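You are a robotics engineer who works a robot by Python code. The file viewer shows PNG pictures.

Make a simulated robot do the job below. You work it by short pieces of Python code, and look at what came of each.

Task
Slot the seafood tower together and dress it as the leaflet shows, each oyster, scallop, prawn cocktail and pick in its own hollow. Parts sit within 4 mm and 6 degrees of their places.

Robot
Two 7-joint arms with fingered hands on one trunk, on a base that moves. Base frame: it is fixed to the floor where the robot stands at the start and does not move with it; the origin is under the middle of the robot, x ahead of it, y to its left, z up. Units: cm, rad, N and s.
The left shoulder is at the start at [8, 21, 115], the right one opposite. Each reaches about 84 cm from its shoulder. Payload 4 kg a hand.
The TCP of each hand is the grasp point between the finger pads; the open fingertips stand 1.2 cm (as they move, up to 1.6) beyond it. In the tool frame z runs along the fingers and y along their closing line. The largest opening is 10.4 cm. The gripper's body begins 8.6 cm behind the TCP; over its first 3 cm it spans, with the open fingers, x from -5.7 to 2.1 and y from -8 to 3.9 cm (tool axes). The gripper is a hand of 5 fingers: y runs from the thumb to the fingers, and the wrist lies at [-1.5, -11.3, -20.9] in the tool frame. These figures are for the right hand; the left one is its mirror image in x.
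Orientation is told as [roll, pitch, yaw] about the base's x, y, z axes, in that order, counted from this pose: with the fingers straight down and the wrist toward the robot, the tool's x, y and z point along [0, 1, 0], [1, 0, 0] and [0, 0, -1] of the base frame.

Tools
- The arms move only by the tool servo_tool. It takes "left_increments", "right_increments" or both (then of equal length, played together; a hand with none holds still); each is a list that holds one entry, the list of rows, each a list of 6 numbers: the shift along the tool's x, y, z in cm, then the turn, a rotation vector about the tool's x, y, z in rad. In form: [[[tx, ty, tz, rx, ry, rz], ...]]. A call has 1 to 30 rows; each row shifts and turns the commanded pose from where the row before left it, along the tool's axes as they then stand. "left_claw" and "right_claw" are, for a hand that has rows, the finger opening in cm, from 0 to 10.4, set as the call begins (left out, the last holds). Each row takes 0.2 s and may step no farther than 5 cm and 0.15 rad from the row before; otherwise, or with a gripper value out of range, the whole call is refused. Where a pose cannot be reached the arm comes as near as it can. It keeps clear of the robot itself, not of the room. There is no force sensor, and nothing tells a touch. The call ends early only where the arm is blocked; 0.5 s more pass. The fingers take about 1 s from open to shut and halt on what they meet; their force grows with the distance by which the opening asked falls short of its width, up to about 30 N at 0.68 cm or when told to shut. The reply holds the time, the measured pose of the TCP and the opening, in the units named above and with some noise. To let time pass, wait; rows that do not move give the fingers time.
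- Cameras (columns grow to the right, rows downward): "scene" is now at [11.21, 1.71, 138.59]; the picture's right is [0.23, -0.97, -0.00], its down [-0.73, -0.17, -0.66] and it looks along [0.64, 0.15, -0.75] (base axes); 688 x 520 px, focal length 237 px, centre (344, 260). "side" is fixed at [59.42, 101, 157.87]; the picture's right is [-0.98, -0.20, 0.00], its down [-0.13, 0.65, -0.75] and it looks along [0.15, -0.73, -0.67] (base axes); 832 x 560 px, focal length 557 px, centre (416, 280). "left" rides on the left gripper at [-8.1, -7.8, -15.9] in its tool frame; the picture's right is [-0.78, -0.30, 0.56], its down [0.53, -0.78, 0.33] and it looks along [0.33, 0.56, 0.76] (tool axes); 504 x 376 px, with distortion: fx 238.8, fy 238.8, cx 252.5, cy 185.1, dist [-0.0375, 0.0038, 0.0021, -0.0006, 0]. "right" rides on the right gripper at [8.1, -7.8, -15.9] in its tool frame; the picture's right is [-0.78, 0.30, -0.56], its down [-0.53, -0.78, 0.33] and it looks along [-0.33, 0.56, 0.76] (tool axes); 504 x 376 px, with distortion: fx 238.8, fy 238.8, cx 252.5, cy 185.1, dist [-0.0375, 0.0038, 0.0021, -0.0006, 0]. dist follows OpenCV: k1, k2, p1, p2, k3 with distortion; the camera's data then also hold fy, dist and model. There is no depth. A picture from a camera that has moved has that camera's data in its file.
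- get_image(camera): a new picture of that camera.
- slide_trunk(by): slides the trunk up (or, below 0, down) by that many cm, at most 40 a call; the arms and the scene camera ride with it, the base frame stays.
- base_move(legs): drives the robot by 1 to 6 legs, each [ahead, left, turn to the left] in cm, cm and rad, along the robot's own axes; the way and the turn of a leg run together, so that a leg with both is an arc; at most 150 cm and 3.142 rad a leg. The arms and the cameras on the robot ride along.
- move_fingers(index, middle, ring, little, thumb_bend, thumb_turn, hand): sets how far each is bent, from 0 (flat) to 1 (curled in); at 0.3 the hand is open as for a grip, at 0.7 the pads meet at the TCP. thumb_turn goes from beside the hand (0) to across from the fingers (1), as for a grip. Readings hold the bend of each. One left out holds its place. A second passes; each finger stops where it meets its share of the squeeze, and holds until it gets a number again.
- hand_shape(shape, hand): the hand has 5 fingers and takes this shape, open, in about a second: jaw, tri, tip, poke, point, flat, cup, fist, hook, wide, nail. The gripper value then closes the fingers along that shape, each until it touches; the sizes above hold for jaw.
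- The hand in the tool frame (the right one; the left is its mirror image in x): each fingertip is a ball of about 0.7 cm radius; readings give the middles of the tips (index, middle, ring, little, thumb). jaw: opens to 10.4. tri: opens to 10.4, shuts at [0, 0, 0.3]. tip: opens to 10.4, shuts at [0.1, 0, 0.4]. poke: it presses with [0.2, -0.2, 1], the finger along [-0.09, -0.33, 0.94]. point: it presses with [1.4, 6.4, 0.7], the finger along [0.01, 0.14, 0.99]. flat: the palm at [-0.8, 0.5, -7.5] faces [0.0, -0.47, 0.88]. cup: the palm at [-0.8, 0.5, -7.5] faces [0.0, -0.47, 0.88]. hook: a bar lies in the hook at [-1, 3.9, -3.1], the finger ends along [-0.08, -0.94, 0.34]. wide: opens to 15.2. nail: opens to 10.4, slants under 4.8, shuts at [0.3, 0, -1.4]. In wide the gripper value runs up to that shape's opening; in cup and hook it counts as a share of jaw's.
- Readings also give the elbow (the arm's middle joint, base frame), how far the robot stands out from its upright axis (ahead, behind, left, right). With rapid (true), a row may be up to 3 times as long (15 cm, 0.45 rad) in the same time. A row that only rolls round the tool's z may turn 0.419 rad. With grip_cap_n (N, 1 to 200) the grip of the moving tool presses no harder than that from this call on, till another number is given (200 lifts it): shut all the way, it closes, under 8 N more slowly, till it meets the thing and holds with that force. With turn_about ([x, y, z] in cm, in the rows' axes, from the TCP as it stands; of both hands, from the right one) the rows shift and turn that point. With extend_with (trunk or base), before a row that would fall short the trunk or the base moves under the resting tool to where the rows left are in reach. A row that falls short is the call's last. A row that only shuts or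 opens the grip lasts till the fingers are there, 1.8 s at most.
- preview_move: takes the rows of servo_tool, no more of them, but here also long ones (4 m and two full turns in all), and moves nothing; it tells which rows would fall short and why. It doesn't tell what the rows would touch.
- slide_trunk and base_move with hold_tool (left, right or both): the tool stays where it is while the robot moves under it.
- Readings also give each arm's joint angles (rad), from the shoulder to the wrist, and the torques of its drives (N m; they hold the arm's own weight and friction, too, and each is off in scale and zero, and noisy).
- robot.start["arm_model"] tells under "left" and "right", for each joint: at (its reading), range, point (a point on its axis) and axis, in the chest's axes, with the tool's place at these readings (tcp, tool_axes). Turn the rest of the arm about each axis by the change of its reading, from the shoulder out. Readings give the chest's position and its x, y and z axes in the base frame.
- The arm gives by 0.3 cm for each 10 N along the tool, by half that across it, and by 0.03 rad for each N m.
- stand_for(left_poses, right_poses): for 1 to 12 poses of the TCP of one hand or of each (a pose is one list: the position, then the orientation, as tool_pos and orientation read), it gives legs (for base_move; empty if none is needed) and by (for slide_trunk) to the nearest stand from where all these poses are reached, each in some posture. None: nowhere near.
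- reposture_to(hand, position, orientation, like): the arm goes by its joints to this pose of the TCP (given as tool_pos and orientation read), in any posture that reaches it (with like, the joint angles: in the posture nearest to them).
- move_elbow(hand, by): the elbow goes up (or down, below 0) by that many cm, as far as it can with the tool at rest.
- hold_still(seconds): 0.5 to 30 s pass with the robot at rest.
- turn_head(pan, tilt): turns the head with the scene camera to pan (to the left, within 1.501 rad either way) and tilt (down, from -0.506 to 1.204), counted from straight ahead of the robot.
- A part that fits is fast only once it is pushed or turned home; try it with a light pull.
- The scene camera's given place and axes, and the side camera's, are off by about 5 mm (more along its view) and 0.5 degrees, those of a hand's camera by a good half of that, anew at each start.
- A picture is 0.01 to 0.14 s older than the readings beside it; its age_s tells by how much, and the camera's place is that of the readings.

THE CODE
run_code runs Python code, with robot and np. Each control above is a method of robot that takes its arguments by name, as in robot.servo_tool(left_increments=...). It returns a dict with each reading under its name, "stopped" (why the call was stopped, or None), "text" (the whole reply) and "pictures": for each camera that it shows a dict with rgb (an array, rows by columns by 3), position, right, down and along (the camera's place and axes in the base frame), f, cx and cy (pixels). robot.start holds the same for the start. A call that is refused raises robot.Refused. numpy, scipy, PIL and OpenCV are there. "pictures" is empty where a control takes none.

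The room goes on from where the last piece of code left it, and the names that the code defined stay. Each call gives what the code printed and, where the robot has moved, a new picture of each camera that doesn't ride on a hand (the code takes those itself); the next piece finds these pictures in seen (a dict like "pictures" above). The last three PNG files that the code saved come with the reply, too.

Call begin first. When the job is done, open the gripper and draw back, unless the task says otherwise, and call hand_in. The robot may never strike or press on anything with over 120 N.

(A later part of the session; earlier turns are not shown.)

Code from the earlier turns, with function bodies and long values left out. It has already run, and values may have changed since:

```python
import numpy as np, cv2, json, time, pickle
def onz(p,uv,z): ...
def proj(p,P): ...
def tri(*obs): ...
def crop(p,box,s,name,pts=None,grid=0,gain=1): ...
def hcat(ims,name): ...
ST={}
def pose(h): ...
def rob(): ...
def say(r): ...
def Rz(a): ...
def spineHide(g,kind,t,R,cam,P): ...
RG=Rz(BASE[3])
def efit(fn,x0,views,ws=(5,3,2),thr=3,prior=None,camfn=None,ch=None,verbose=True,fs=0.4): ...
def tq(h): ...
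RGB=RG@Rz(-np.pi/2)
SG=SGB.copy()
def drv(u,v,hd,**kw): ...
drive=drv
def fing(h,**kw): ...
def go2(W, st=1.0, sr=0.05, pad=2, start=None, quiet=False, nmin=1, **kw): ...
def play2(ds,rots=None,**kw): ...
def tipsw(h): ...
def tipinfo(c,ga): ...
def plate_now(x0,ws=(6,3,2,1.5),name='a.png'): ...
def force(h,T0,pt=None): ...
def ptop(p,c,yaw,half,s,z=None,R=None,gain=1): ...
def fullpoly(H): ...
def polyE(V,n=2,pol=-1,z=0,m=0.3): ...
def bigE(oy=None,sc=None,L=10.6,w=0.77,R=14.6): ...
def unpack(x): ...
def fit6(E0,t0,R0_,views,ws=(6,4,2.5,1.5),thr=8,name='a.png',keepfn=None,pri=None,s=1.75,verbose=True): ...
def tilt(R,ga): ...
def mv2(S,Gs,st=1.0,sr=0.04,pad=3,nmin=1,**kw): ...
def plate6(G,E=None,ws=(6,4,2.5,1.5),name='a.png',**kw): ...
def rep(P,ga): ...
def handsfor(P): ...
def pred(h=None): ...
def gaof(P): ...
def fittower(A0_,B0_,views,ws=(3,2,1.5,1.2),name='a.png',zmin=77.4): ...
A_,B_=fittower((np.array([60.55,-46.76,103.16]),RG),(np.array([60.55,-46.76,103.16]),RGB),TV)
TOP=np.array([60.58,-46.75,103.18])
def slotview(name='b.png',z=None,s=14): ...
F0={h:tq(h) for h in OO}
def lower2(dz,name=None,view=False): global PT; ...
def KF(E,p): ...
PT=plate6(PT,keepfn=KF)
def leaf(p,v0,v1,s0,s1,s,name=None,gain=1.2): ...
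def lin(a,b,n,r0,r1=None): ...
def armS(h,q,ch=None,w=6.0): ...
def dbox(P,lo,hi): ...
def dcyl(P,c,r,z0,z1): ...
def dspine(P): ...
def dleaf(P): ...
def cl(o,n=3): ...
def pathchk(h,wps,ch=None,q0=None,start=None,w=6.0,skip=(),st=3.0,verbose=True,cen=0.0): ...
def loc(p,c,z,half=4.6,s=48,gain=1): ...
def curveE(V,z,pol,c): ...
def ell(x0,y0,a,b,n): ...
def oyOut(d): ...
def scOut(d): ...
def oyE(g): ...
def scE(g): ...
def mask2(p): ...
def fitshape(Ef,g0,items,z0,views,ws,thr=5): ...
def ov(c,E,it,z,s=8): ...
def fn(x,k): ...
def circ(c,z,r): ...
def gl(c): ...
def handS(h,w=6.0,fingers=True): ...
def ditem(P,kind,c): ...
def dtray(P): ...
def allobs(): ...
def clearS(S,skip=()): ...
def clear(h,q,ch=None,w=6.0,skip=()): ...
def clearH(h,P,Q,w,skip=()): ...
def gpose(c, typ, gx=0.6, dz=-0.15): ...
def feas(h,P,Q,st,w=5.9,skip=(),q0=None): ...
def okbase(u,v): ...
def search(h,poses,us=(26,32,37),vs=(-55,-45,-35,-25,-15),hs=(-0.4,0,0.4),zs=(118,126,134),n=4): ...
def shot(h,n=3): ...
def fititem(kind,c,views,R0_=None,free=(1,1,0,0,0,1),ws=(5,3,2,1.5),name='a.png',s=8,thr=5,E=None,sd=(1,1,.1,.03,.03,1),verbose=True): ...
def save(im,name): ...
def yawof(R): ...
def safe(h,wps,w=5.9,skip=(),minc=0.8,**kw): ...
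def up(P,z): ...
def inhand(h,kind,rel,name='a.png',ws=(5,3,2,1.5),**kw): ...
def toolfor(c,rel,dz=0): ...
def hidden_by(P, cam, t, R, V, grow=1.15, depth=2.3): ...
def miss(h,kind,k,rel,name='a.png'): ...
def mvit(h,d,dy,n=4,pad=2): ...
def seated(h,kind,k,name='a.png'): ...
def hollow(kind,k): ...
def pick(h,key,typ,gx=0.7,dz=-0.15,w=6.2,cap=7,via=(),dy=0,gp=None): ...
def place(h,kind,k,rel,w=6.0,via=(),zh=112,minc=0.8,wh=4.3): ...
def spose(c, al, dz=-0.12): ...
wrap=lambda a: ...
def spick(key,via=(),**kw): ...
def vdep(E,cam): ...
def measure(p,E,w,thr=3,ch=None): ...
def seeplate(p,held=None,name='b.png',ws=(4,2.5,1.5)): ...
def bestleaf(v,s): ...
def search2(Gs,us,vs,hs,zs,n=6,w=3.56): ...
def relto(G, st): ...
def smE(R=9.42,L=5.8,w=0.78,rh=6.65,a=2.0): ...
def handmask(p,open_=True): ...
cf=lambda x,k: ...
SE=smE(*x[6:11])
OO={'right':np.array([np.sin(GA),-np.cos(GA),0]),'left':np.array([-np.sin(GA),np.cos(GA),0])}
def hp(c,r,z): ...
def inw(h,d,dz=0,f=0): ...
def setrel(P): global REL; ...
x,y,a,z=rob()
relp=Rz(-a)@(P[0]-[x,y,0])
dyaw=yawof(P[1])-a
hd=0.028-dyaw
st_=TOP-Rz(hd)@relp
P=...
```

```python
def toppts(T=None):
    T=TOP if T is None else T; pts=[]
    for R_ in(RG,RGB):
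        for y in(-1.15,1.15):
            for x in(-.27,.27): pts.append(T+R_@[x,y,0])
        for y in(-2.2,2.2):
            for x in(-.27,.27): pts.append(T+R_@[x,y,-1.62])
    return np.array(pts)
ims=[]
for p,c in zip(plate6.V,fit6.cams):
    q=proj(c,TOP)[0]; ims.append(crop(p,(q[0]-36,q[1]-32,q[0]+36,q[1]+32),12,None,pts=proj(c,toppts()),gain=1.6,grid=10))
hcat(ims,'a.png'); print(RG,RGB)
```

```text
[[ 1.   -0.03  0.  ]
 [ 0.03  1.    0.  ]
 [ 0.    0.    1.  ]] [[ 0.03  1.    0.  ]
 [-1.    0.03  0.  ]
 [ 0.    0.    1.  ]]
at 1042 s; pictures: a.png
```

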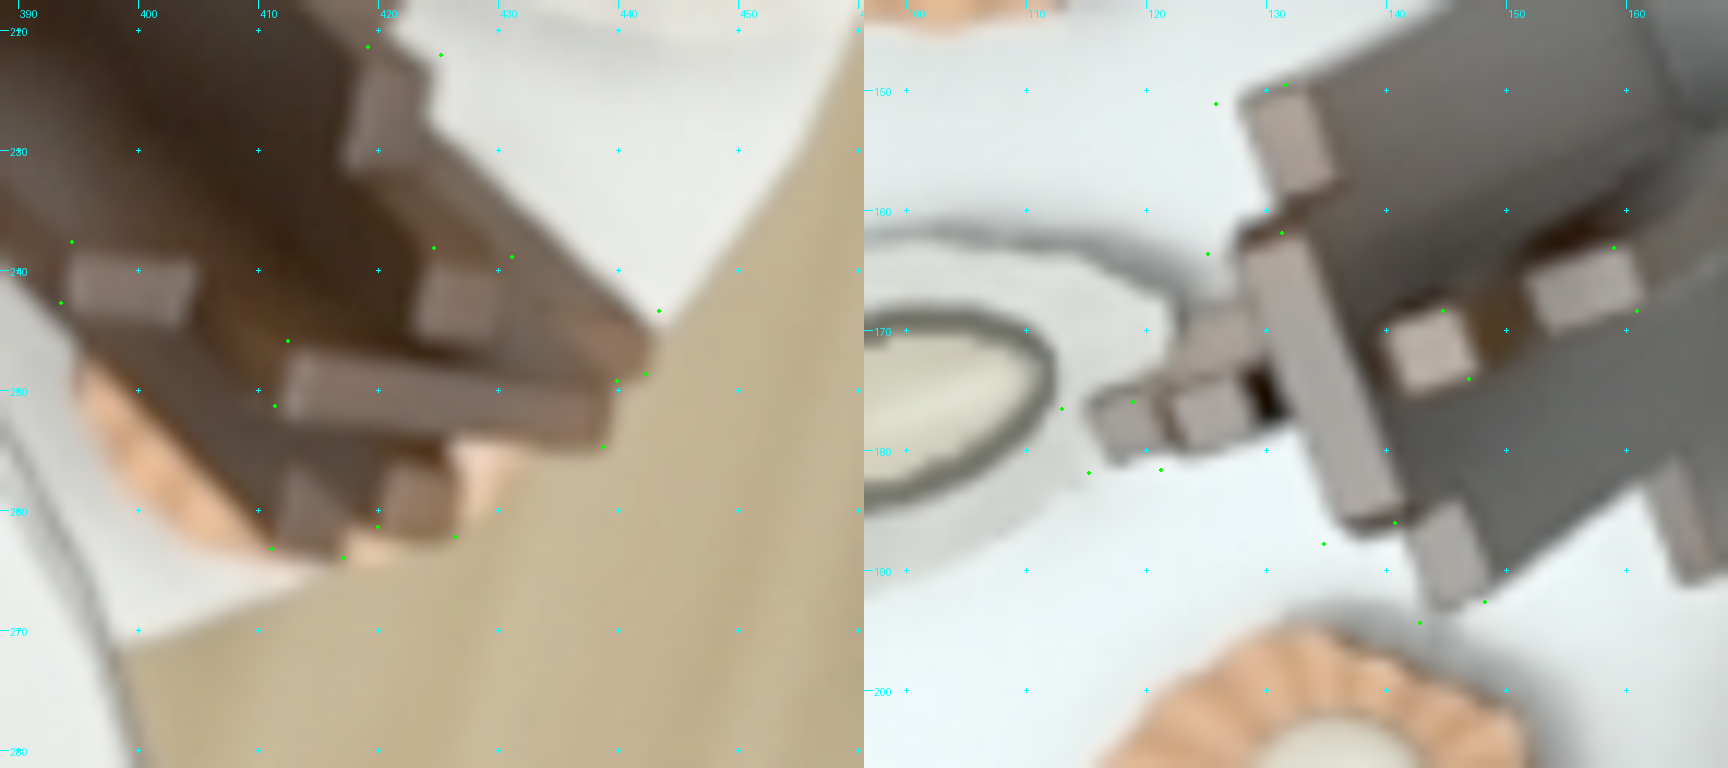

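```python
cl_,cr_=fit6.cams
X,e=tri((cl_,(425.7,250.9)),(cr_,(134.8,174.4))); print(X,e,X-TOP, onz(cl_,(425.7,250.9),103.18),onz(cr_,(134.8,174.4),103.18))
TOPn=np.array([X[0],X[1],103.18])
x,y,a,z=rob(); d=TOPn-P[0]; say(robot.base_move(legs=[[float(v) for v in (Rz(-a)@d)[:2]]+[0.]])); print(rob())
P=plate6(pred(),E=SE); rep(P,gaof(P)); setrel(P); print('to go',TOPn-P[0])
```

```text
[ 60.61 -46.86 103.1 ] [0.04 0.04] [ 0.03 -0.11 -0.08] [ 60.6  -46.81 103.18] [ 60.59 -46.91 103.18]
[  8.16 -62.23   0.55 145.46]
fit n [110, 107] mad [0.26 0.19]
pose [ 60.13 -47.12 108.45] rot [-0.0083, 0.004, 0.0254] cam [0.5  0.56]
pitch(front up) -0.008 roll(left up) -0.004
  right r [8.82 8.01 8.39 9.19 5.77] fw [ 2.77  1.45 -0.44 -1.48  2.21] dz [-2.17 -1.87 -1.68  5.19  0.61] bend [0.53, 0.58, 0.57, 0.95, 0.64] F [-0.17  3.04  1.86]
  left r [9.12 8.73 8.87 9.49 6.07] fw [ 2.64  1.09 -0.48 -1.38  1.92] dz [-2.15 -1.83 -1.76  5.32  0.5 ] bend [0.52, 0.56, 0.55, 0.95, 0.66] F [ 1.39 -0.51  4.17]
to go [ 0.49  0.26 -5.27]
at 1044 s; pictures: scene, side, a.png
```

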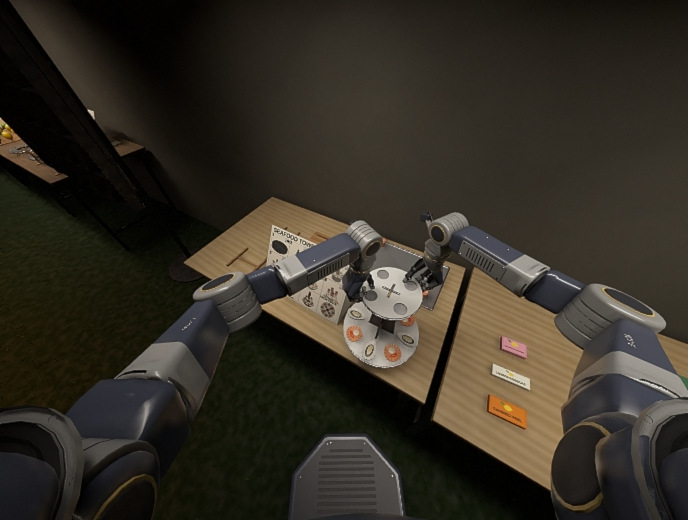

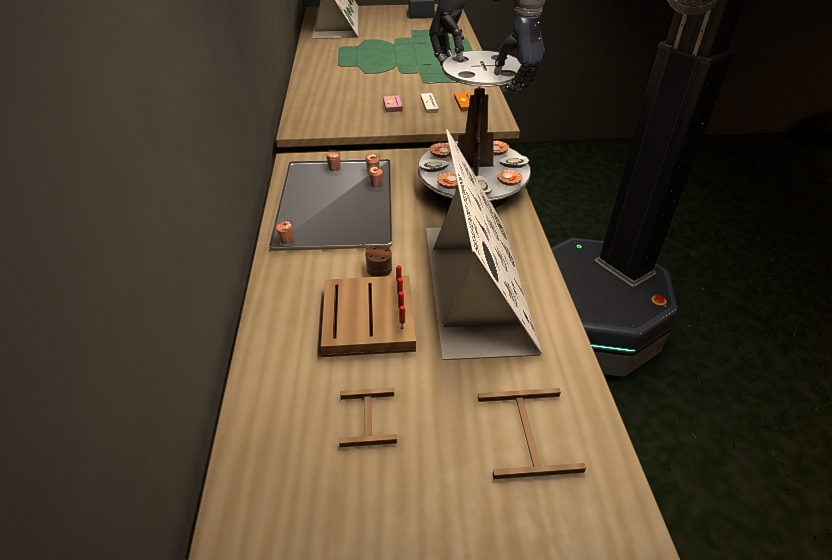

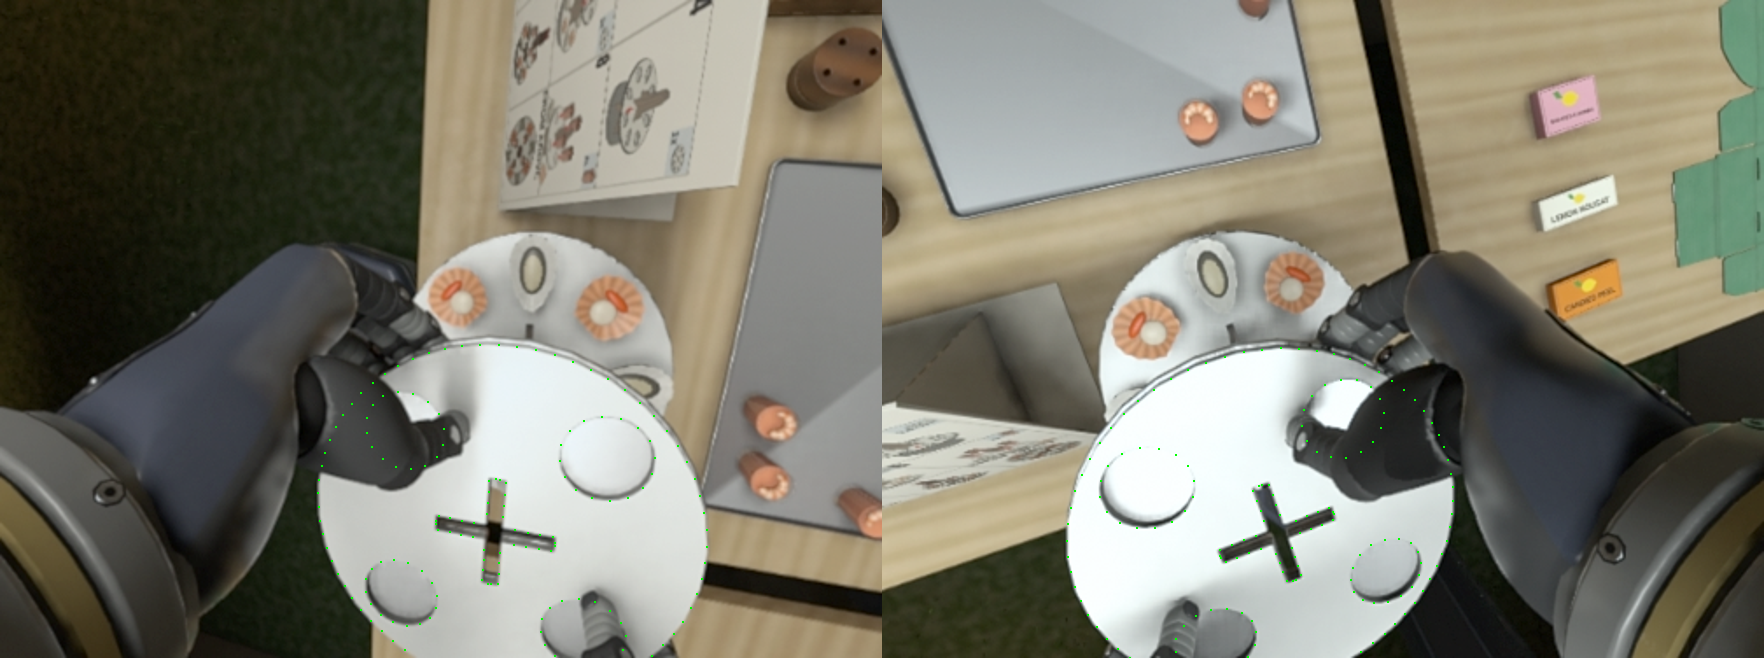

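```python
def slotview(P,name='b.png',s=12,T=None):
    ims=[]
    for p,c in zip(plate6.V,fit6.cams):
        q=proj(c,P[0])[0]; ims.append(crop(p,(q[0]-36,q[1]-48,q[0]+36,q[1]+44),s,None,pts=proj(c,toppts(TOPn if T is None else T)),gain=2.0,grid=10))
    hcat(ims,name)
mv2(P,[(np.r_[TOPn[:2],P[0][2]-1],Rz(0.028)),(np.r_[TOPn[:2],105.1],Rz(0.028))],st=0.4,sr=0.01)
P=plate6(pred(),E=SE); rep(P,gaof(P)); setrel(P); print('to go',TOPn-P[0]); slotview(P)
```

```text
fit n [111, 106] mad [0.17 0.17]
pose [ 60.77 -46.73 105.08] rot [0.0004, 0.0065, 0.0304] cam [0.79 0.8 ]
pitch(front up) -0.005 roll(left up) 0.004
  right r [8.65 8.04 8.4  9.18 5.81] fw [ 2.8   1.48 -0.41 -1.46  2.25] dz [-2.15 -1.86 -1.68  5.19  0.6 ] bend [0.54, 0.58, 0.57, 0.95, 0.64] F [-0.82  2.04  1.91]
  left r [9.17 8.74 8.89 9.52 6.08] fw [ 2.69  1.1  -0.47 -1.4   1.91] dz [-2.12 -1.84 -1.78  5.3   0.5 ] bend [0.52, 0.56, 0.55, 0.95, 0.66] F [ 0.22 -0.36  3.21]
to go [-0.15 -0.13 -1.9 ]
at 1047 s; pictures: scene, side, a.png, b.png
```

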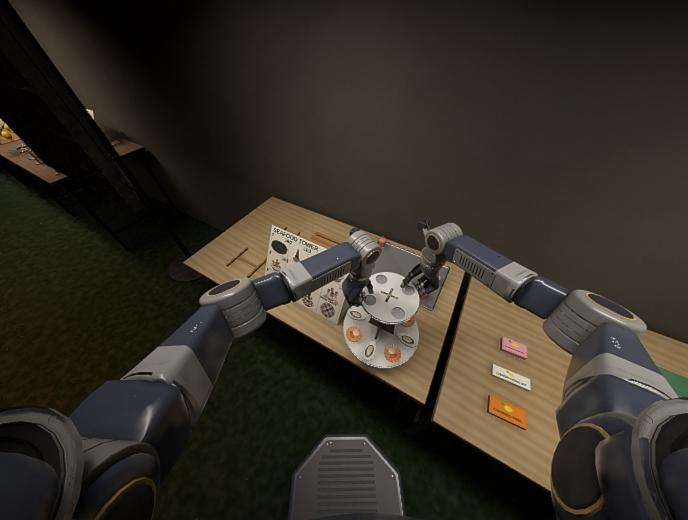

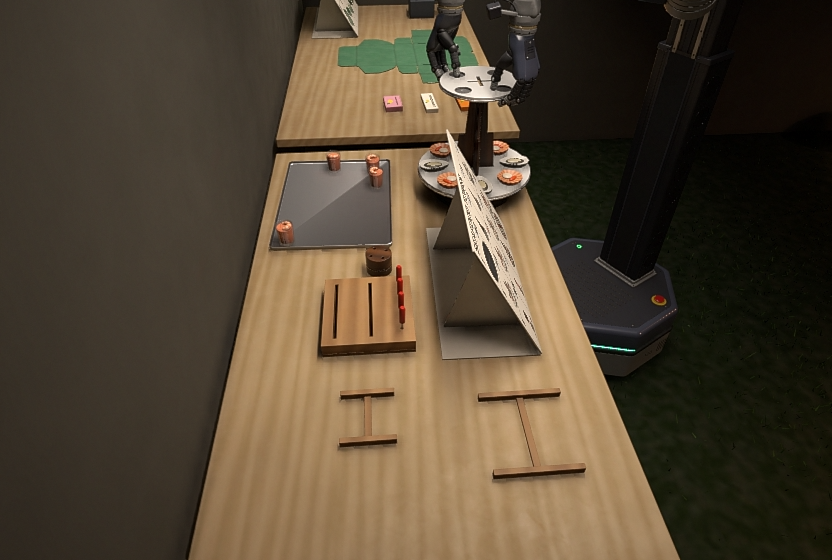

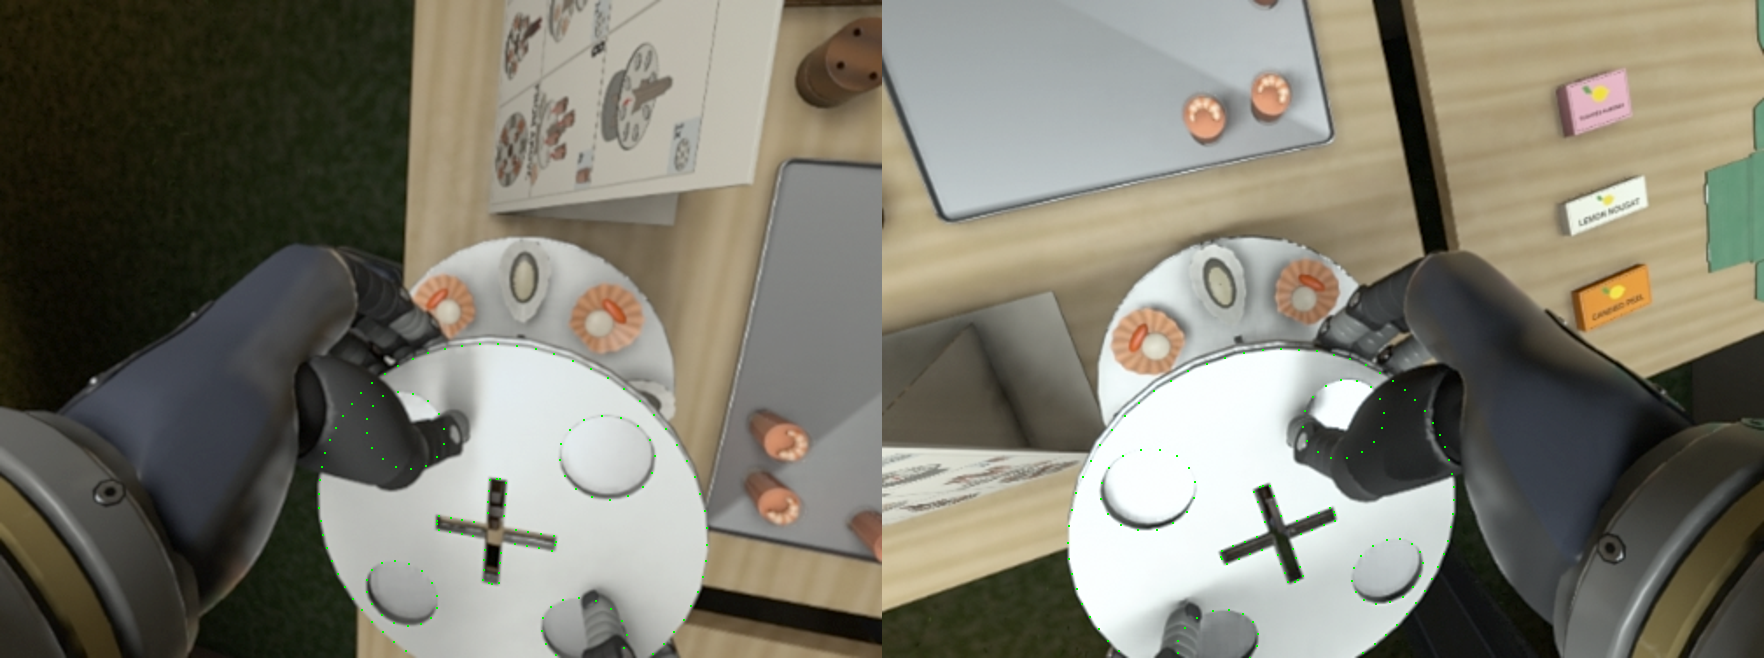

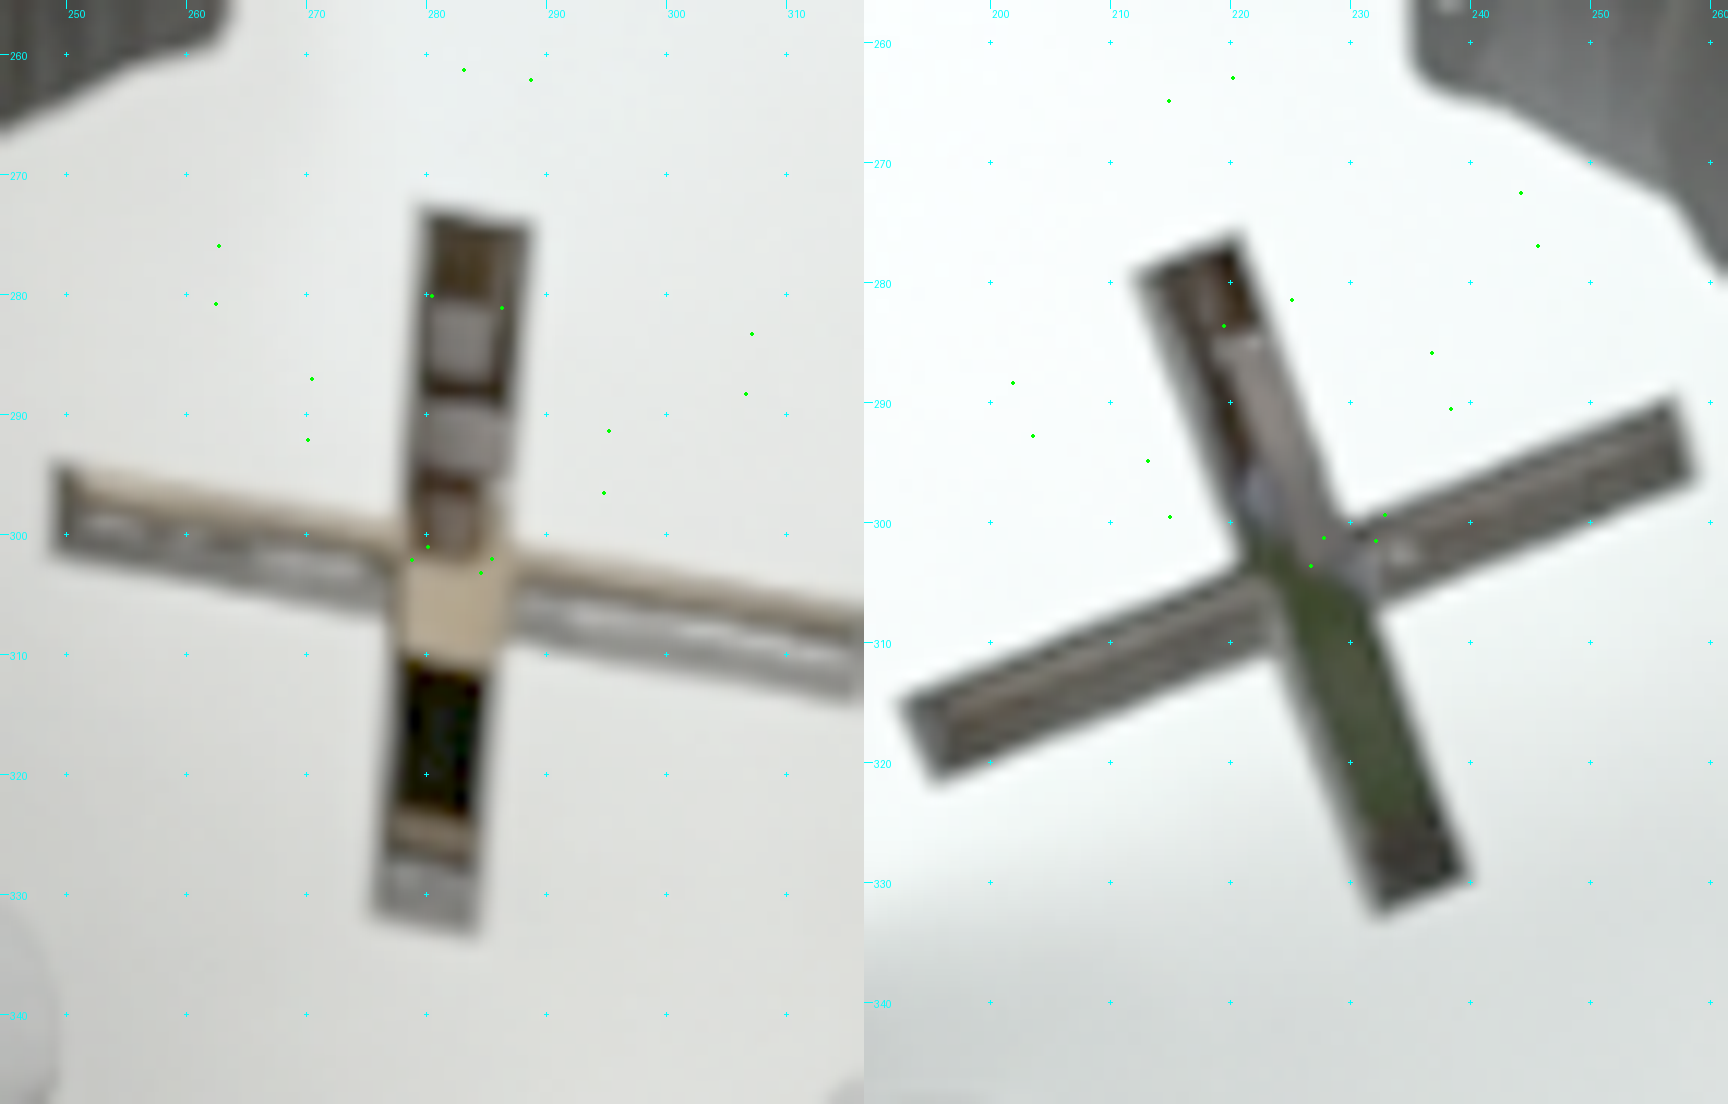

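```python
TOPn=np.array([60.60,-46.81,103.18])
d=TOPn-P[0]
play2({h:[[d[0]/2,d[1]/2,-0.2]]*2+[[0,0,0]]*2 for h in OO})
P=plate6(pred(),E=SE,name=None); rep(P,gaof(P)); setrel(P); print('to go',TOPn-P[0]); slotview(P)
```

```text
fit n [110, 106] mad [0.19 0.18]
pose [ 60.68 -46.75 104.59] rot [0.0018, 0.0074, 0.026] cam [1.48 1.43]
pitch(front up) -0.005 roll(left up) 0.006
  right r [8.59 7.98 8.35 9.12 5.74] fw [ 2.81  1.49 -0.39 -1.44  2.25] dz [-2.1  -1.82 -1.63  5.24  0.64] bend [0.54, 0.58, 0.57, 0.95, 0.64] F [-0.74  1.65  2.11]
  left r [9.09 8.66 8.81 9.45 6.  ] fw [ 2.66  1.07 -0.5  -1.43  1.89] dz [-2.17 -1.9  -1.83  5.24  0.45] bend [0.52, 0.56, 0.56, 0.95, 0.66] F [0.79 0.08 3.08]
to go [-0.08 -0.06 -1.41]
at 1048 s; pictures: scene, side, b.png
```

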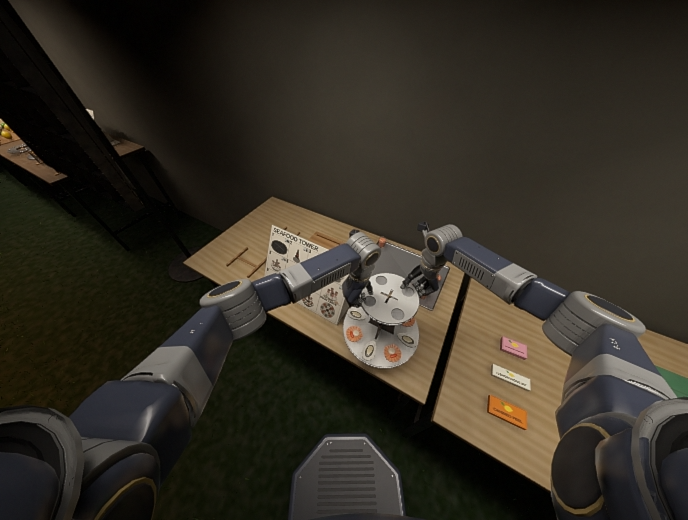

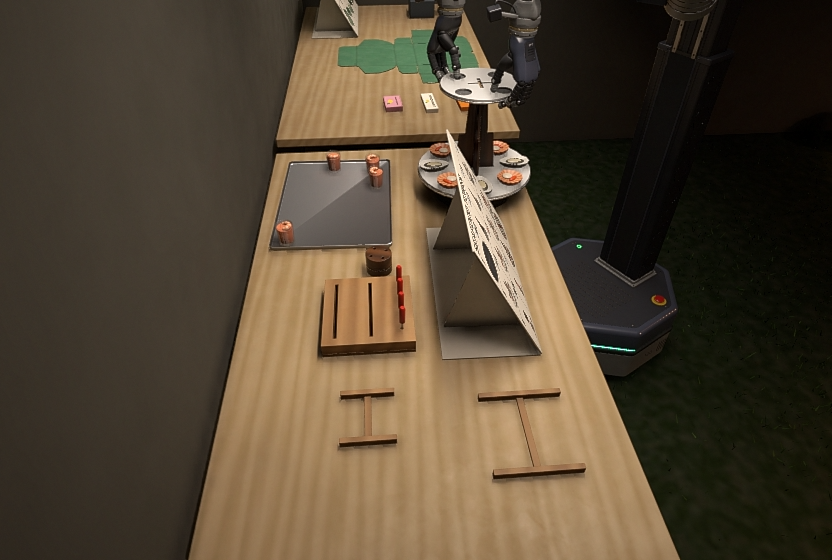

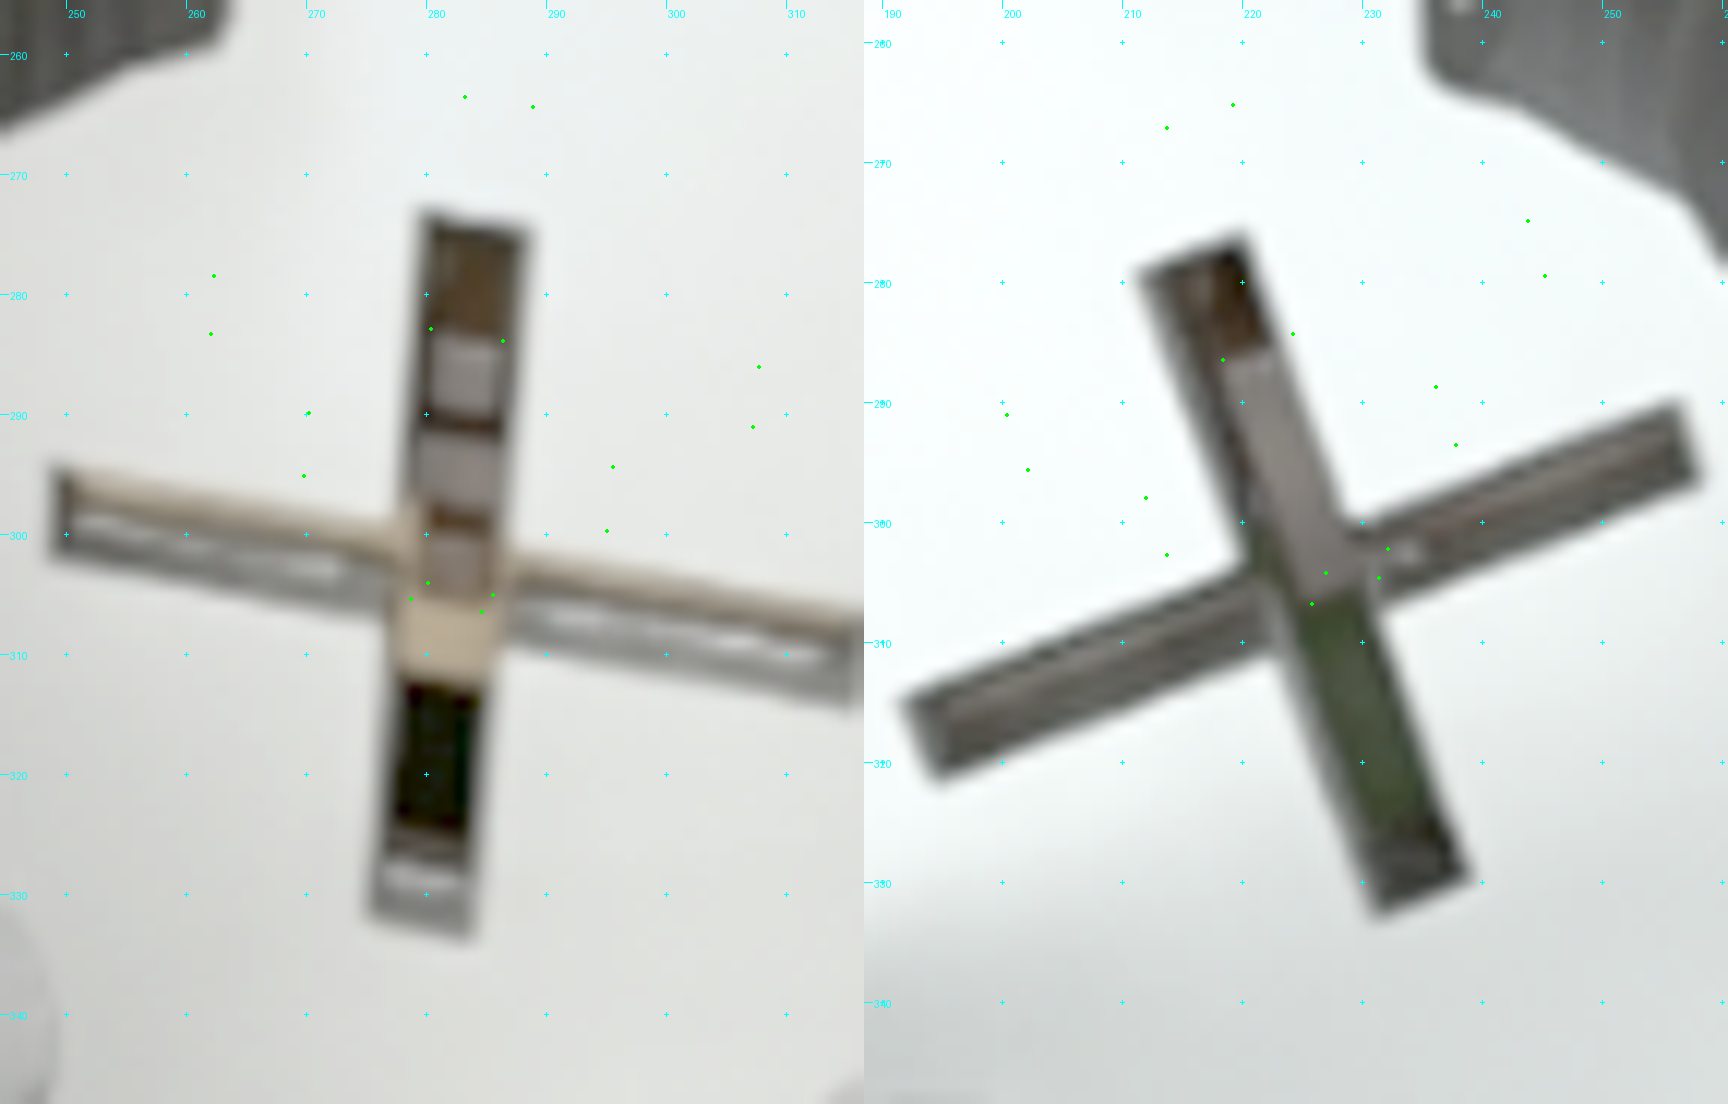

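```python
play2({h:[[-0.06,-0.05,0]]+[[0,0,0]]*2 for h in OO})
def KF(E,p):
    c=p['position']; return ~spineHide(SG,'B',*A_,c,E[:,:3])&~spineHide(SG,'B',*B_,c,E[:,:3])&((np.hypot(E[:,0]-TOP[0],E[:,1]-TOP[1])>3.5)|(E[:,2]>103.0))
def lower2(dz,name=None):
    global PT
    z0=PT[0][2]; say(robot.slide_trunk(by=-dz))
    PT=plate6((PT[0]-[0,0,dz],PT[1]),E=SE,ws=(5,3,2,1.5),name=name,verbose=False,keepfn=KF)
    lag=PT[0][2]-(z0-dz); dF=[force(h,F0[h],tipsw(h)[1]) for h in OO]
    print('plate',PT[0],'lag %.2f'%lag,'yaw %.3f'%yawof(PT[1]),tilt(PT[1],gaof(PT)),'dF',dF,'n',[len(r) for r in efit.r]); return lag,dF
PT=plate6(pred(),E=SE,name=None); F0={h:tq(h) for h in OO}; print(TOPn-PT[0])
for dz in(0.35,0.35,0.4):
    lag,dF=lower2(dz)
slotview(PT); rep(PT,gaof(PT))
```

```text
fit n [109, 107] mad [0.19 0.17]
pose [ 60.6  -46.88 104.56] rot [0.0003, 0.0063, 0.0286] cam [0.37 0.39]
[ 0.    0.07 -1.38]
plate [ 60.52 -46.84 104.16] lag -0.05 yaw 0.025 pitch(front up) -0.007 roll(left up) 0.008 dF [array([ 0.94,  1.22, -0.51]), array([ 0.39, -0.22, -0.3 ])] n [110, 107]
plate [ 60.65 -46.81 103.84] lag 0.03 yaw 0.028 pitch(front up) -0.008 roll(left up) 0.007 dF [array([-0.39,  0.07,  1.45]), array([-1.16,  0.45,  2.29])] n [109, 107]
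plate [ 60.59 -46.83 103.48] lag 0.04 yaw 0.027 pitch(front up) -0.008 roll(left up) 0.007 dF [array([-0.51, -0.1 ,  0.97]), array([-0.47, -0.12,  0.4 ])] n [110, 107]
pitch(front up) -0.008 roll(left up) 0.007
  right r [8.64 8.03 8.38 9.15 5.79] fw [ 2.84  1.52 -0.37 -1.43  2.28] dz [-2.14 -1.87 -1.69  5.19  0.6 ] bend [0.54, 0.58, 0.57, 0.95, 0.64] F [-0.59  0.36  2.89]
  left r [9.12 8.69 8.84 9.49 6.03] fw [ 2.65  1.06 -0.51 -1.45  1.87] dz [-2.1  -1.83 -1.77  5.3   0.52] bend [0.52, 0.56, 0.56, 0.95, 0.66] F [ 0.24 -0.39  2.94]
at 1051 s; pictures: scene, side, b.png
```

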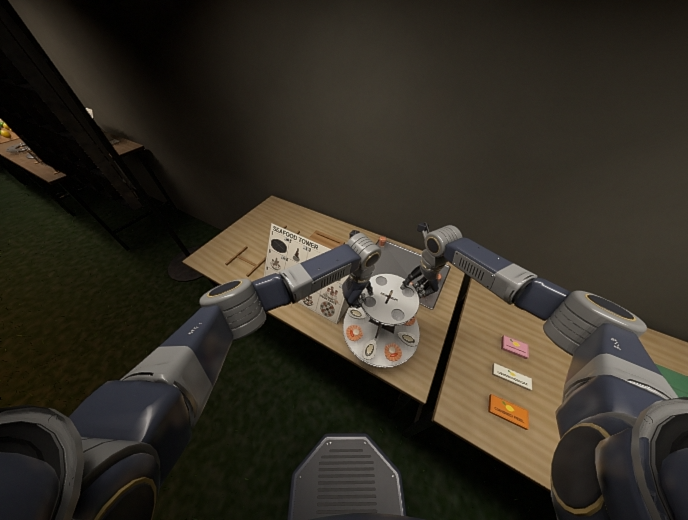

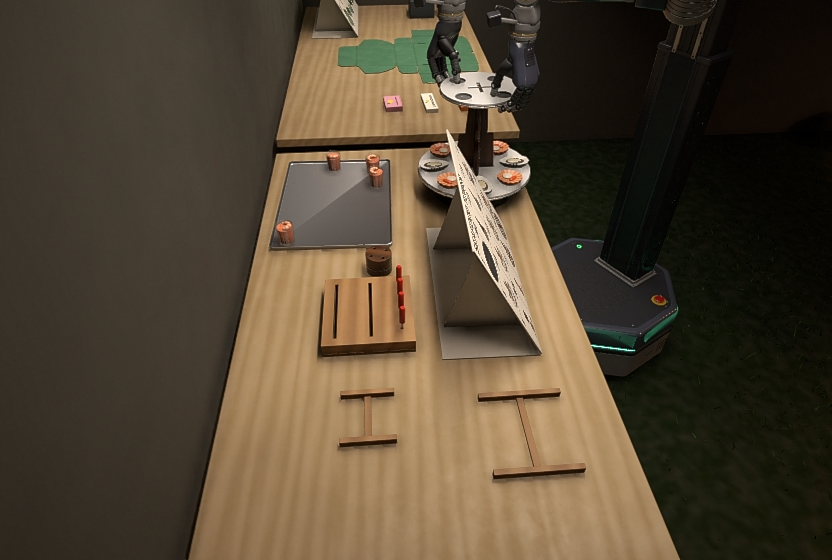

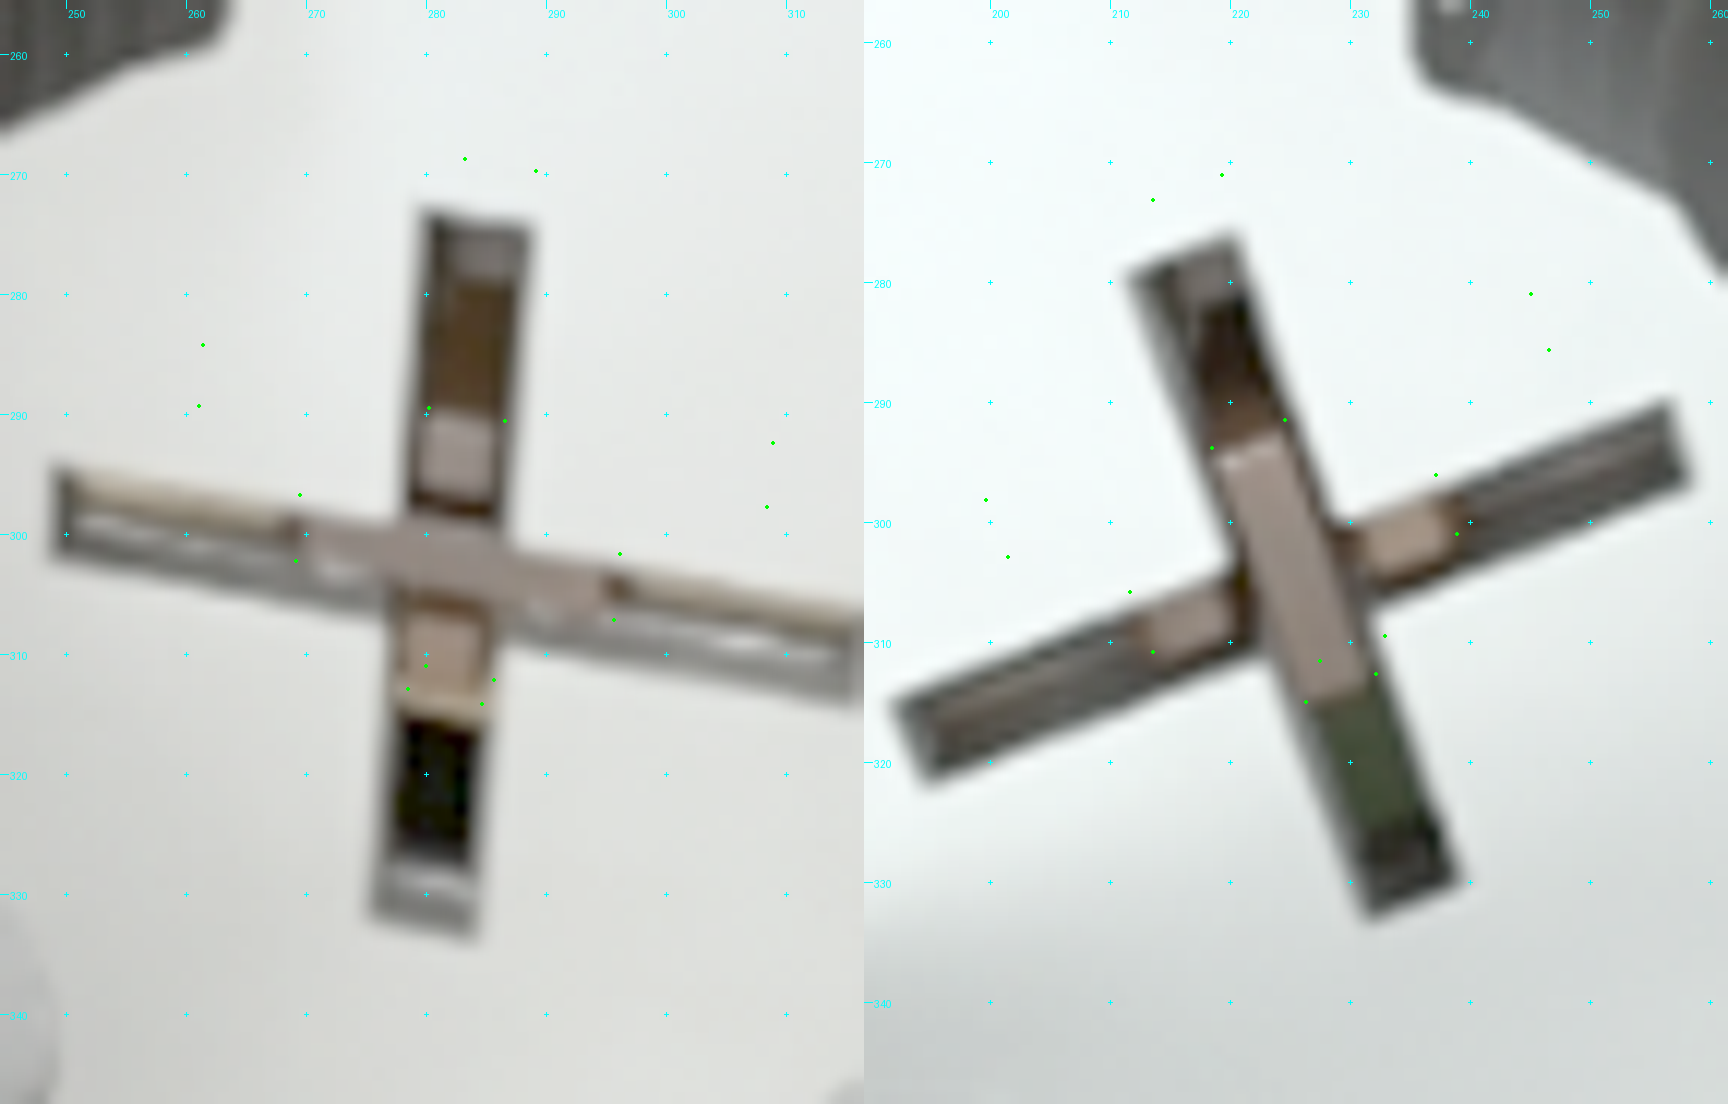

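```python
for dz in(0.5,0.4,0.4,0.7,1.2,1.5,1.5,1.5,1.2,1.0):
    lag,dF=lower2(dz)
    if lag>0.25 or max(np.linalg.norm(f) for f in dF)>6 or abs(PT[1][2,0])+abs(PT[1][2,1])>0.05: print('HALT'); break
PT=plate6(PT,E=SE,ws=(3,2,1.5),keepfn=KF); rep(PT,gaof(PT))
```

```text
plate [ 60.59 -46.83 102.95] lag -0.03 yaw 0.028 pitch(front up) -0.008 roll(left up) 0.006 dF [array([-0.72,  0.71,  0.15]), array([-0.67,  0.25,  0.3 ])] n [76, 77]
plate [ 60.64 -46.84 102.55] lag 0.00 yaw 0.029 pitch(front up) -0.007 roll(left up) 0.009 dF [array([-0.07,  1.73,  0.25]), array([-0.04, -0.35,  0.  ])] n [73, 71]
plate [ 60.56 -46.83 102.26] lag 0.11 yaw 0.026 pitch(front up) -0.007 roll(left up) 0.004 dF [array([ 0.19,  0.4 , -0.32]), array([ 0.09,  0.42, -0.79])] n [74, 70]
plate [ 60.65 -46.78 101.51] lag -0.05 yaw 0.028 pitch(front up) -0.009 roll(left up) 0.006 dF [array([-0.33,  0.02,  0.43]), array([-0.33, -0.15,  0.02])] n [73, 71]
plate [ 60.62 -46.85 100.26] lag -0.05 yaw 0.027 pitch(front up) -0.010 roll(left up) 0.004 dF [array([-0.58,  0.74,  1.06]), array([-0.57, -0.16,  0.02])] n [73, 74]
plate [ 60.51 -46.85  98.75] lag -0.02 yaw 0.027 pitch(front up) -0.008 roll(left up) 0.006 dF [array([ 0.45,  0.71, -0.5 ]), array([ 0.25, -0.17, -0.55])] n [74, 71]
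plate [ 60.63 -46.74  97.33] lag 0.08 yaw 0.028 pitch(front up) -0.009 roll(left up) 0.008 dF [array([ 0.01,  1.08, -0.39]), array([ 0.47, -0.21, -0.61])] n [69, 67]
plate [ 60.53 -46.97  95.86] lag 0.02 yaw 0.030 pitch(front up) -0.008 roll(left up) 0.006 dF [array([0.09, 1.19, 0.47]), array([ 0.6 , -0.46, -0.69])] n [67, 67]
plate [ 60.65 -46.83  94.65] lag -0.00 yaw 0.029 pitch(front up) -0.008 roll(left up) 0.010 dF [array([-0.52,  0.99,  0.55]), array([ 0.82, -0.5 , -0.85])] n [64, 67]
plate [ 60.56 -46.83  93.59] lag -0.07 yaw 0.034 pitch(front up) -0.009 roll(left up) 0.007 dF [array([-0.99,  0.12,  0.02]), array([ 0.59, -0.72, -0.48])] n [62, 65]
fit n [63, 66] mad [0.22 0.19]
pose [ 60.56 -46.83  93.59] rot [-0.0, 0.0115, 0.033] cam [0.85 0.84]
pitch(front up) -0.009 roll(left up) 0.007
  right r [8.68 8.07 8.42 9.19 5.83] fw [ 2.81  1.49 -0.4  -1.48  2.26] dz [-2.1  -1.83 -1.65  5.22  0.64] bend [0.54, 0.58, 0.57, 0.95, 0.64] F [-1.09  0.58  1.95]
  left r [9.19 8.76 8.9  9.55 6.01] fw [ 2.72  1.13 -0.44 -1.4   1.81] dz [-2.11 -1.84 -1.78  5.29  0.5 ] bend [0.52, 0.56, 0.56, 0.95, 0.66] F [ 1.3  -0.99  2.07]
at 1059 s; pictures: scene, side, a.png
```

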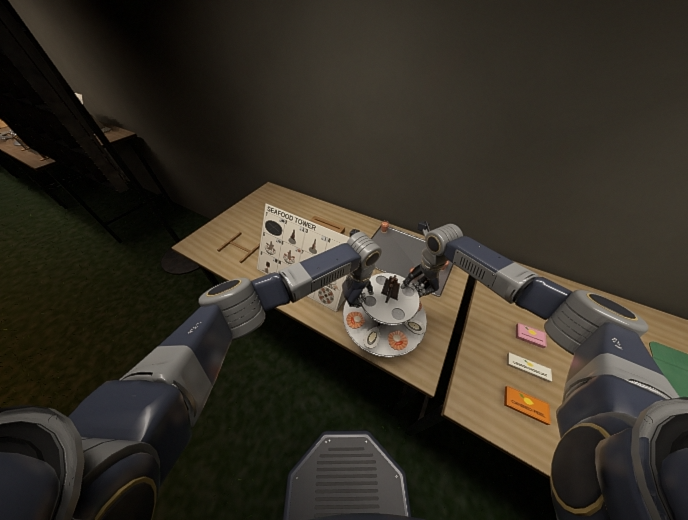

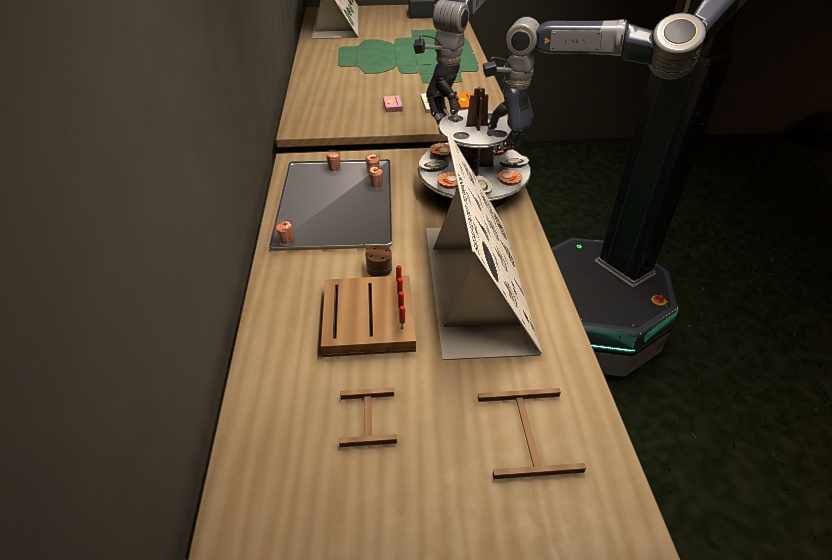

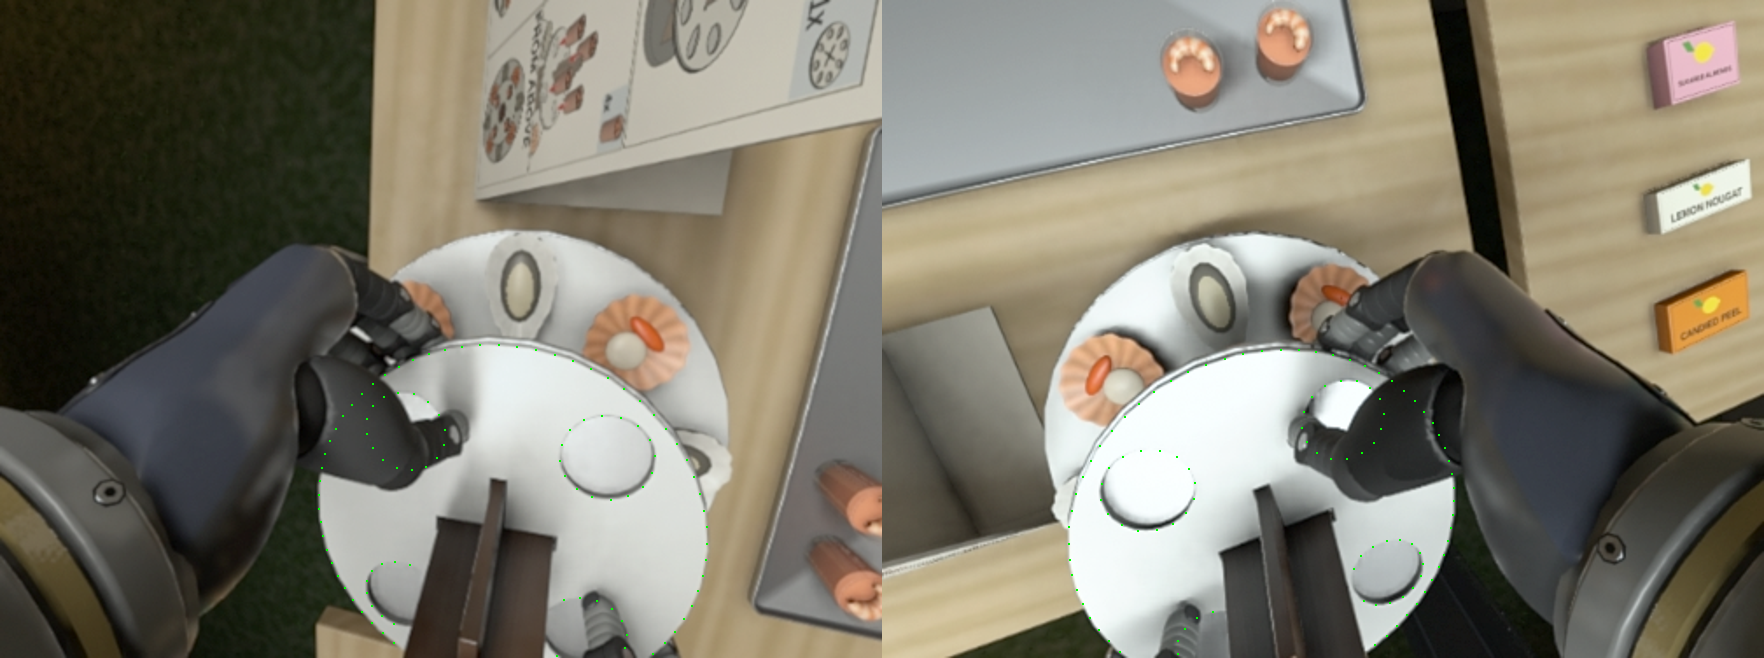

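```python
for dz in(0.5,0.3,0.25,0.2,0.15):
    lag,dF=lower2(dz)
    if dF[0][2]+dF[1][2]<-5.5: print('seated'); break
rep(PT,gaof(PT))
```

```text
plate [ 60.59 -46.86  93.06] lag -0.03 yaw 0.030 pitch(front up) -0.010 roll(left up) 0.004 dF [array([-0.12,  0.51,  1.44]), array([ 0.35, -0.13, -0.17])] n [64, 66]
plate [ 60.63 -46.87  92.82] lag 0.06 yaw 0.031 pitch(front up) -0.012 roll(left up) 0.010 dF [array([ 0.43,  1.53, -0.4 ]), array([-0.19, -0.31,  0.71])] n [63, 64]
plate [ 60.59 -46.92  92.58] lag 0.01 yaw 0.026 pitch(front up) -0.004 roll(left up) 0.006 dF [array([ 0.79,  1.96, -1.5 ]), array([ 0.8 , -0.33, -0.75])] n [63, 66]
plate [ 60.56 -46.78  92.57] lag 0.19 yaw 0.025 pitch(front up) -0.003 roll(left up) 0.000 dF [array([-0.73,  2.97, -6.53]), array([ 1.47, -0.38, -3.26])] n [62, 66]
seated
pitch(front up) -0.003 roll(left up) 0.000
  right r [8.78 8.16 8.46 9.36 5.66] fw [ 2.8   1.44 -0.43 -1.49  2.27] dz [-2.16 -1.93 -1.68  5.12  0.48] bend [0.55, 0.58, 0.58, 0.95, 0.67] F [-0.82  3.44 -4.61]
  left r [9.   8.72 9.02 9.47 5.85] fw [ 2.73  1.06 -0.42 -1.42  2.12] dz [-2.15 -1.92 -1.83  5.23  0.53] bend [0.53, 0.56, 0.55, 0.95, 0.66] F [ 2.18 -0.65 -0.71]
at 1062 s; pictures: scene, side
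```

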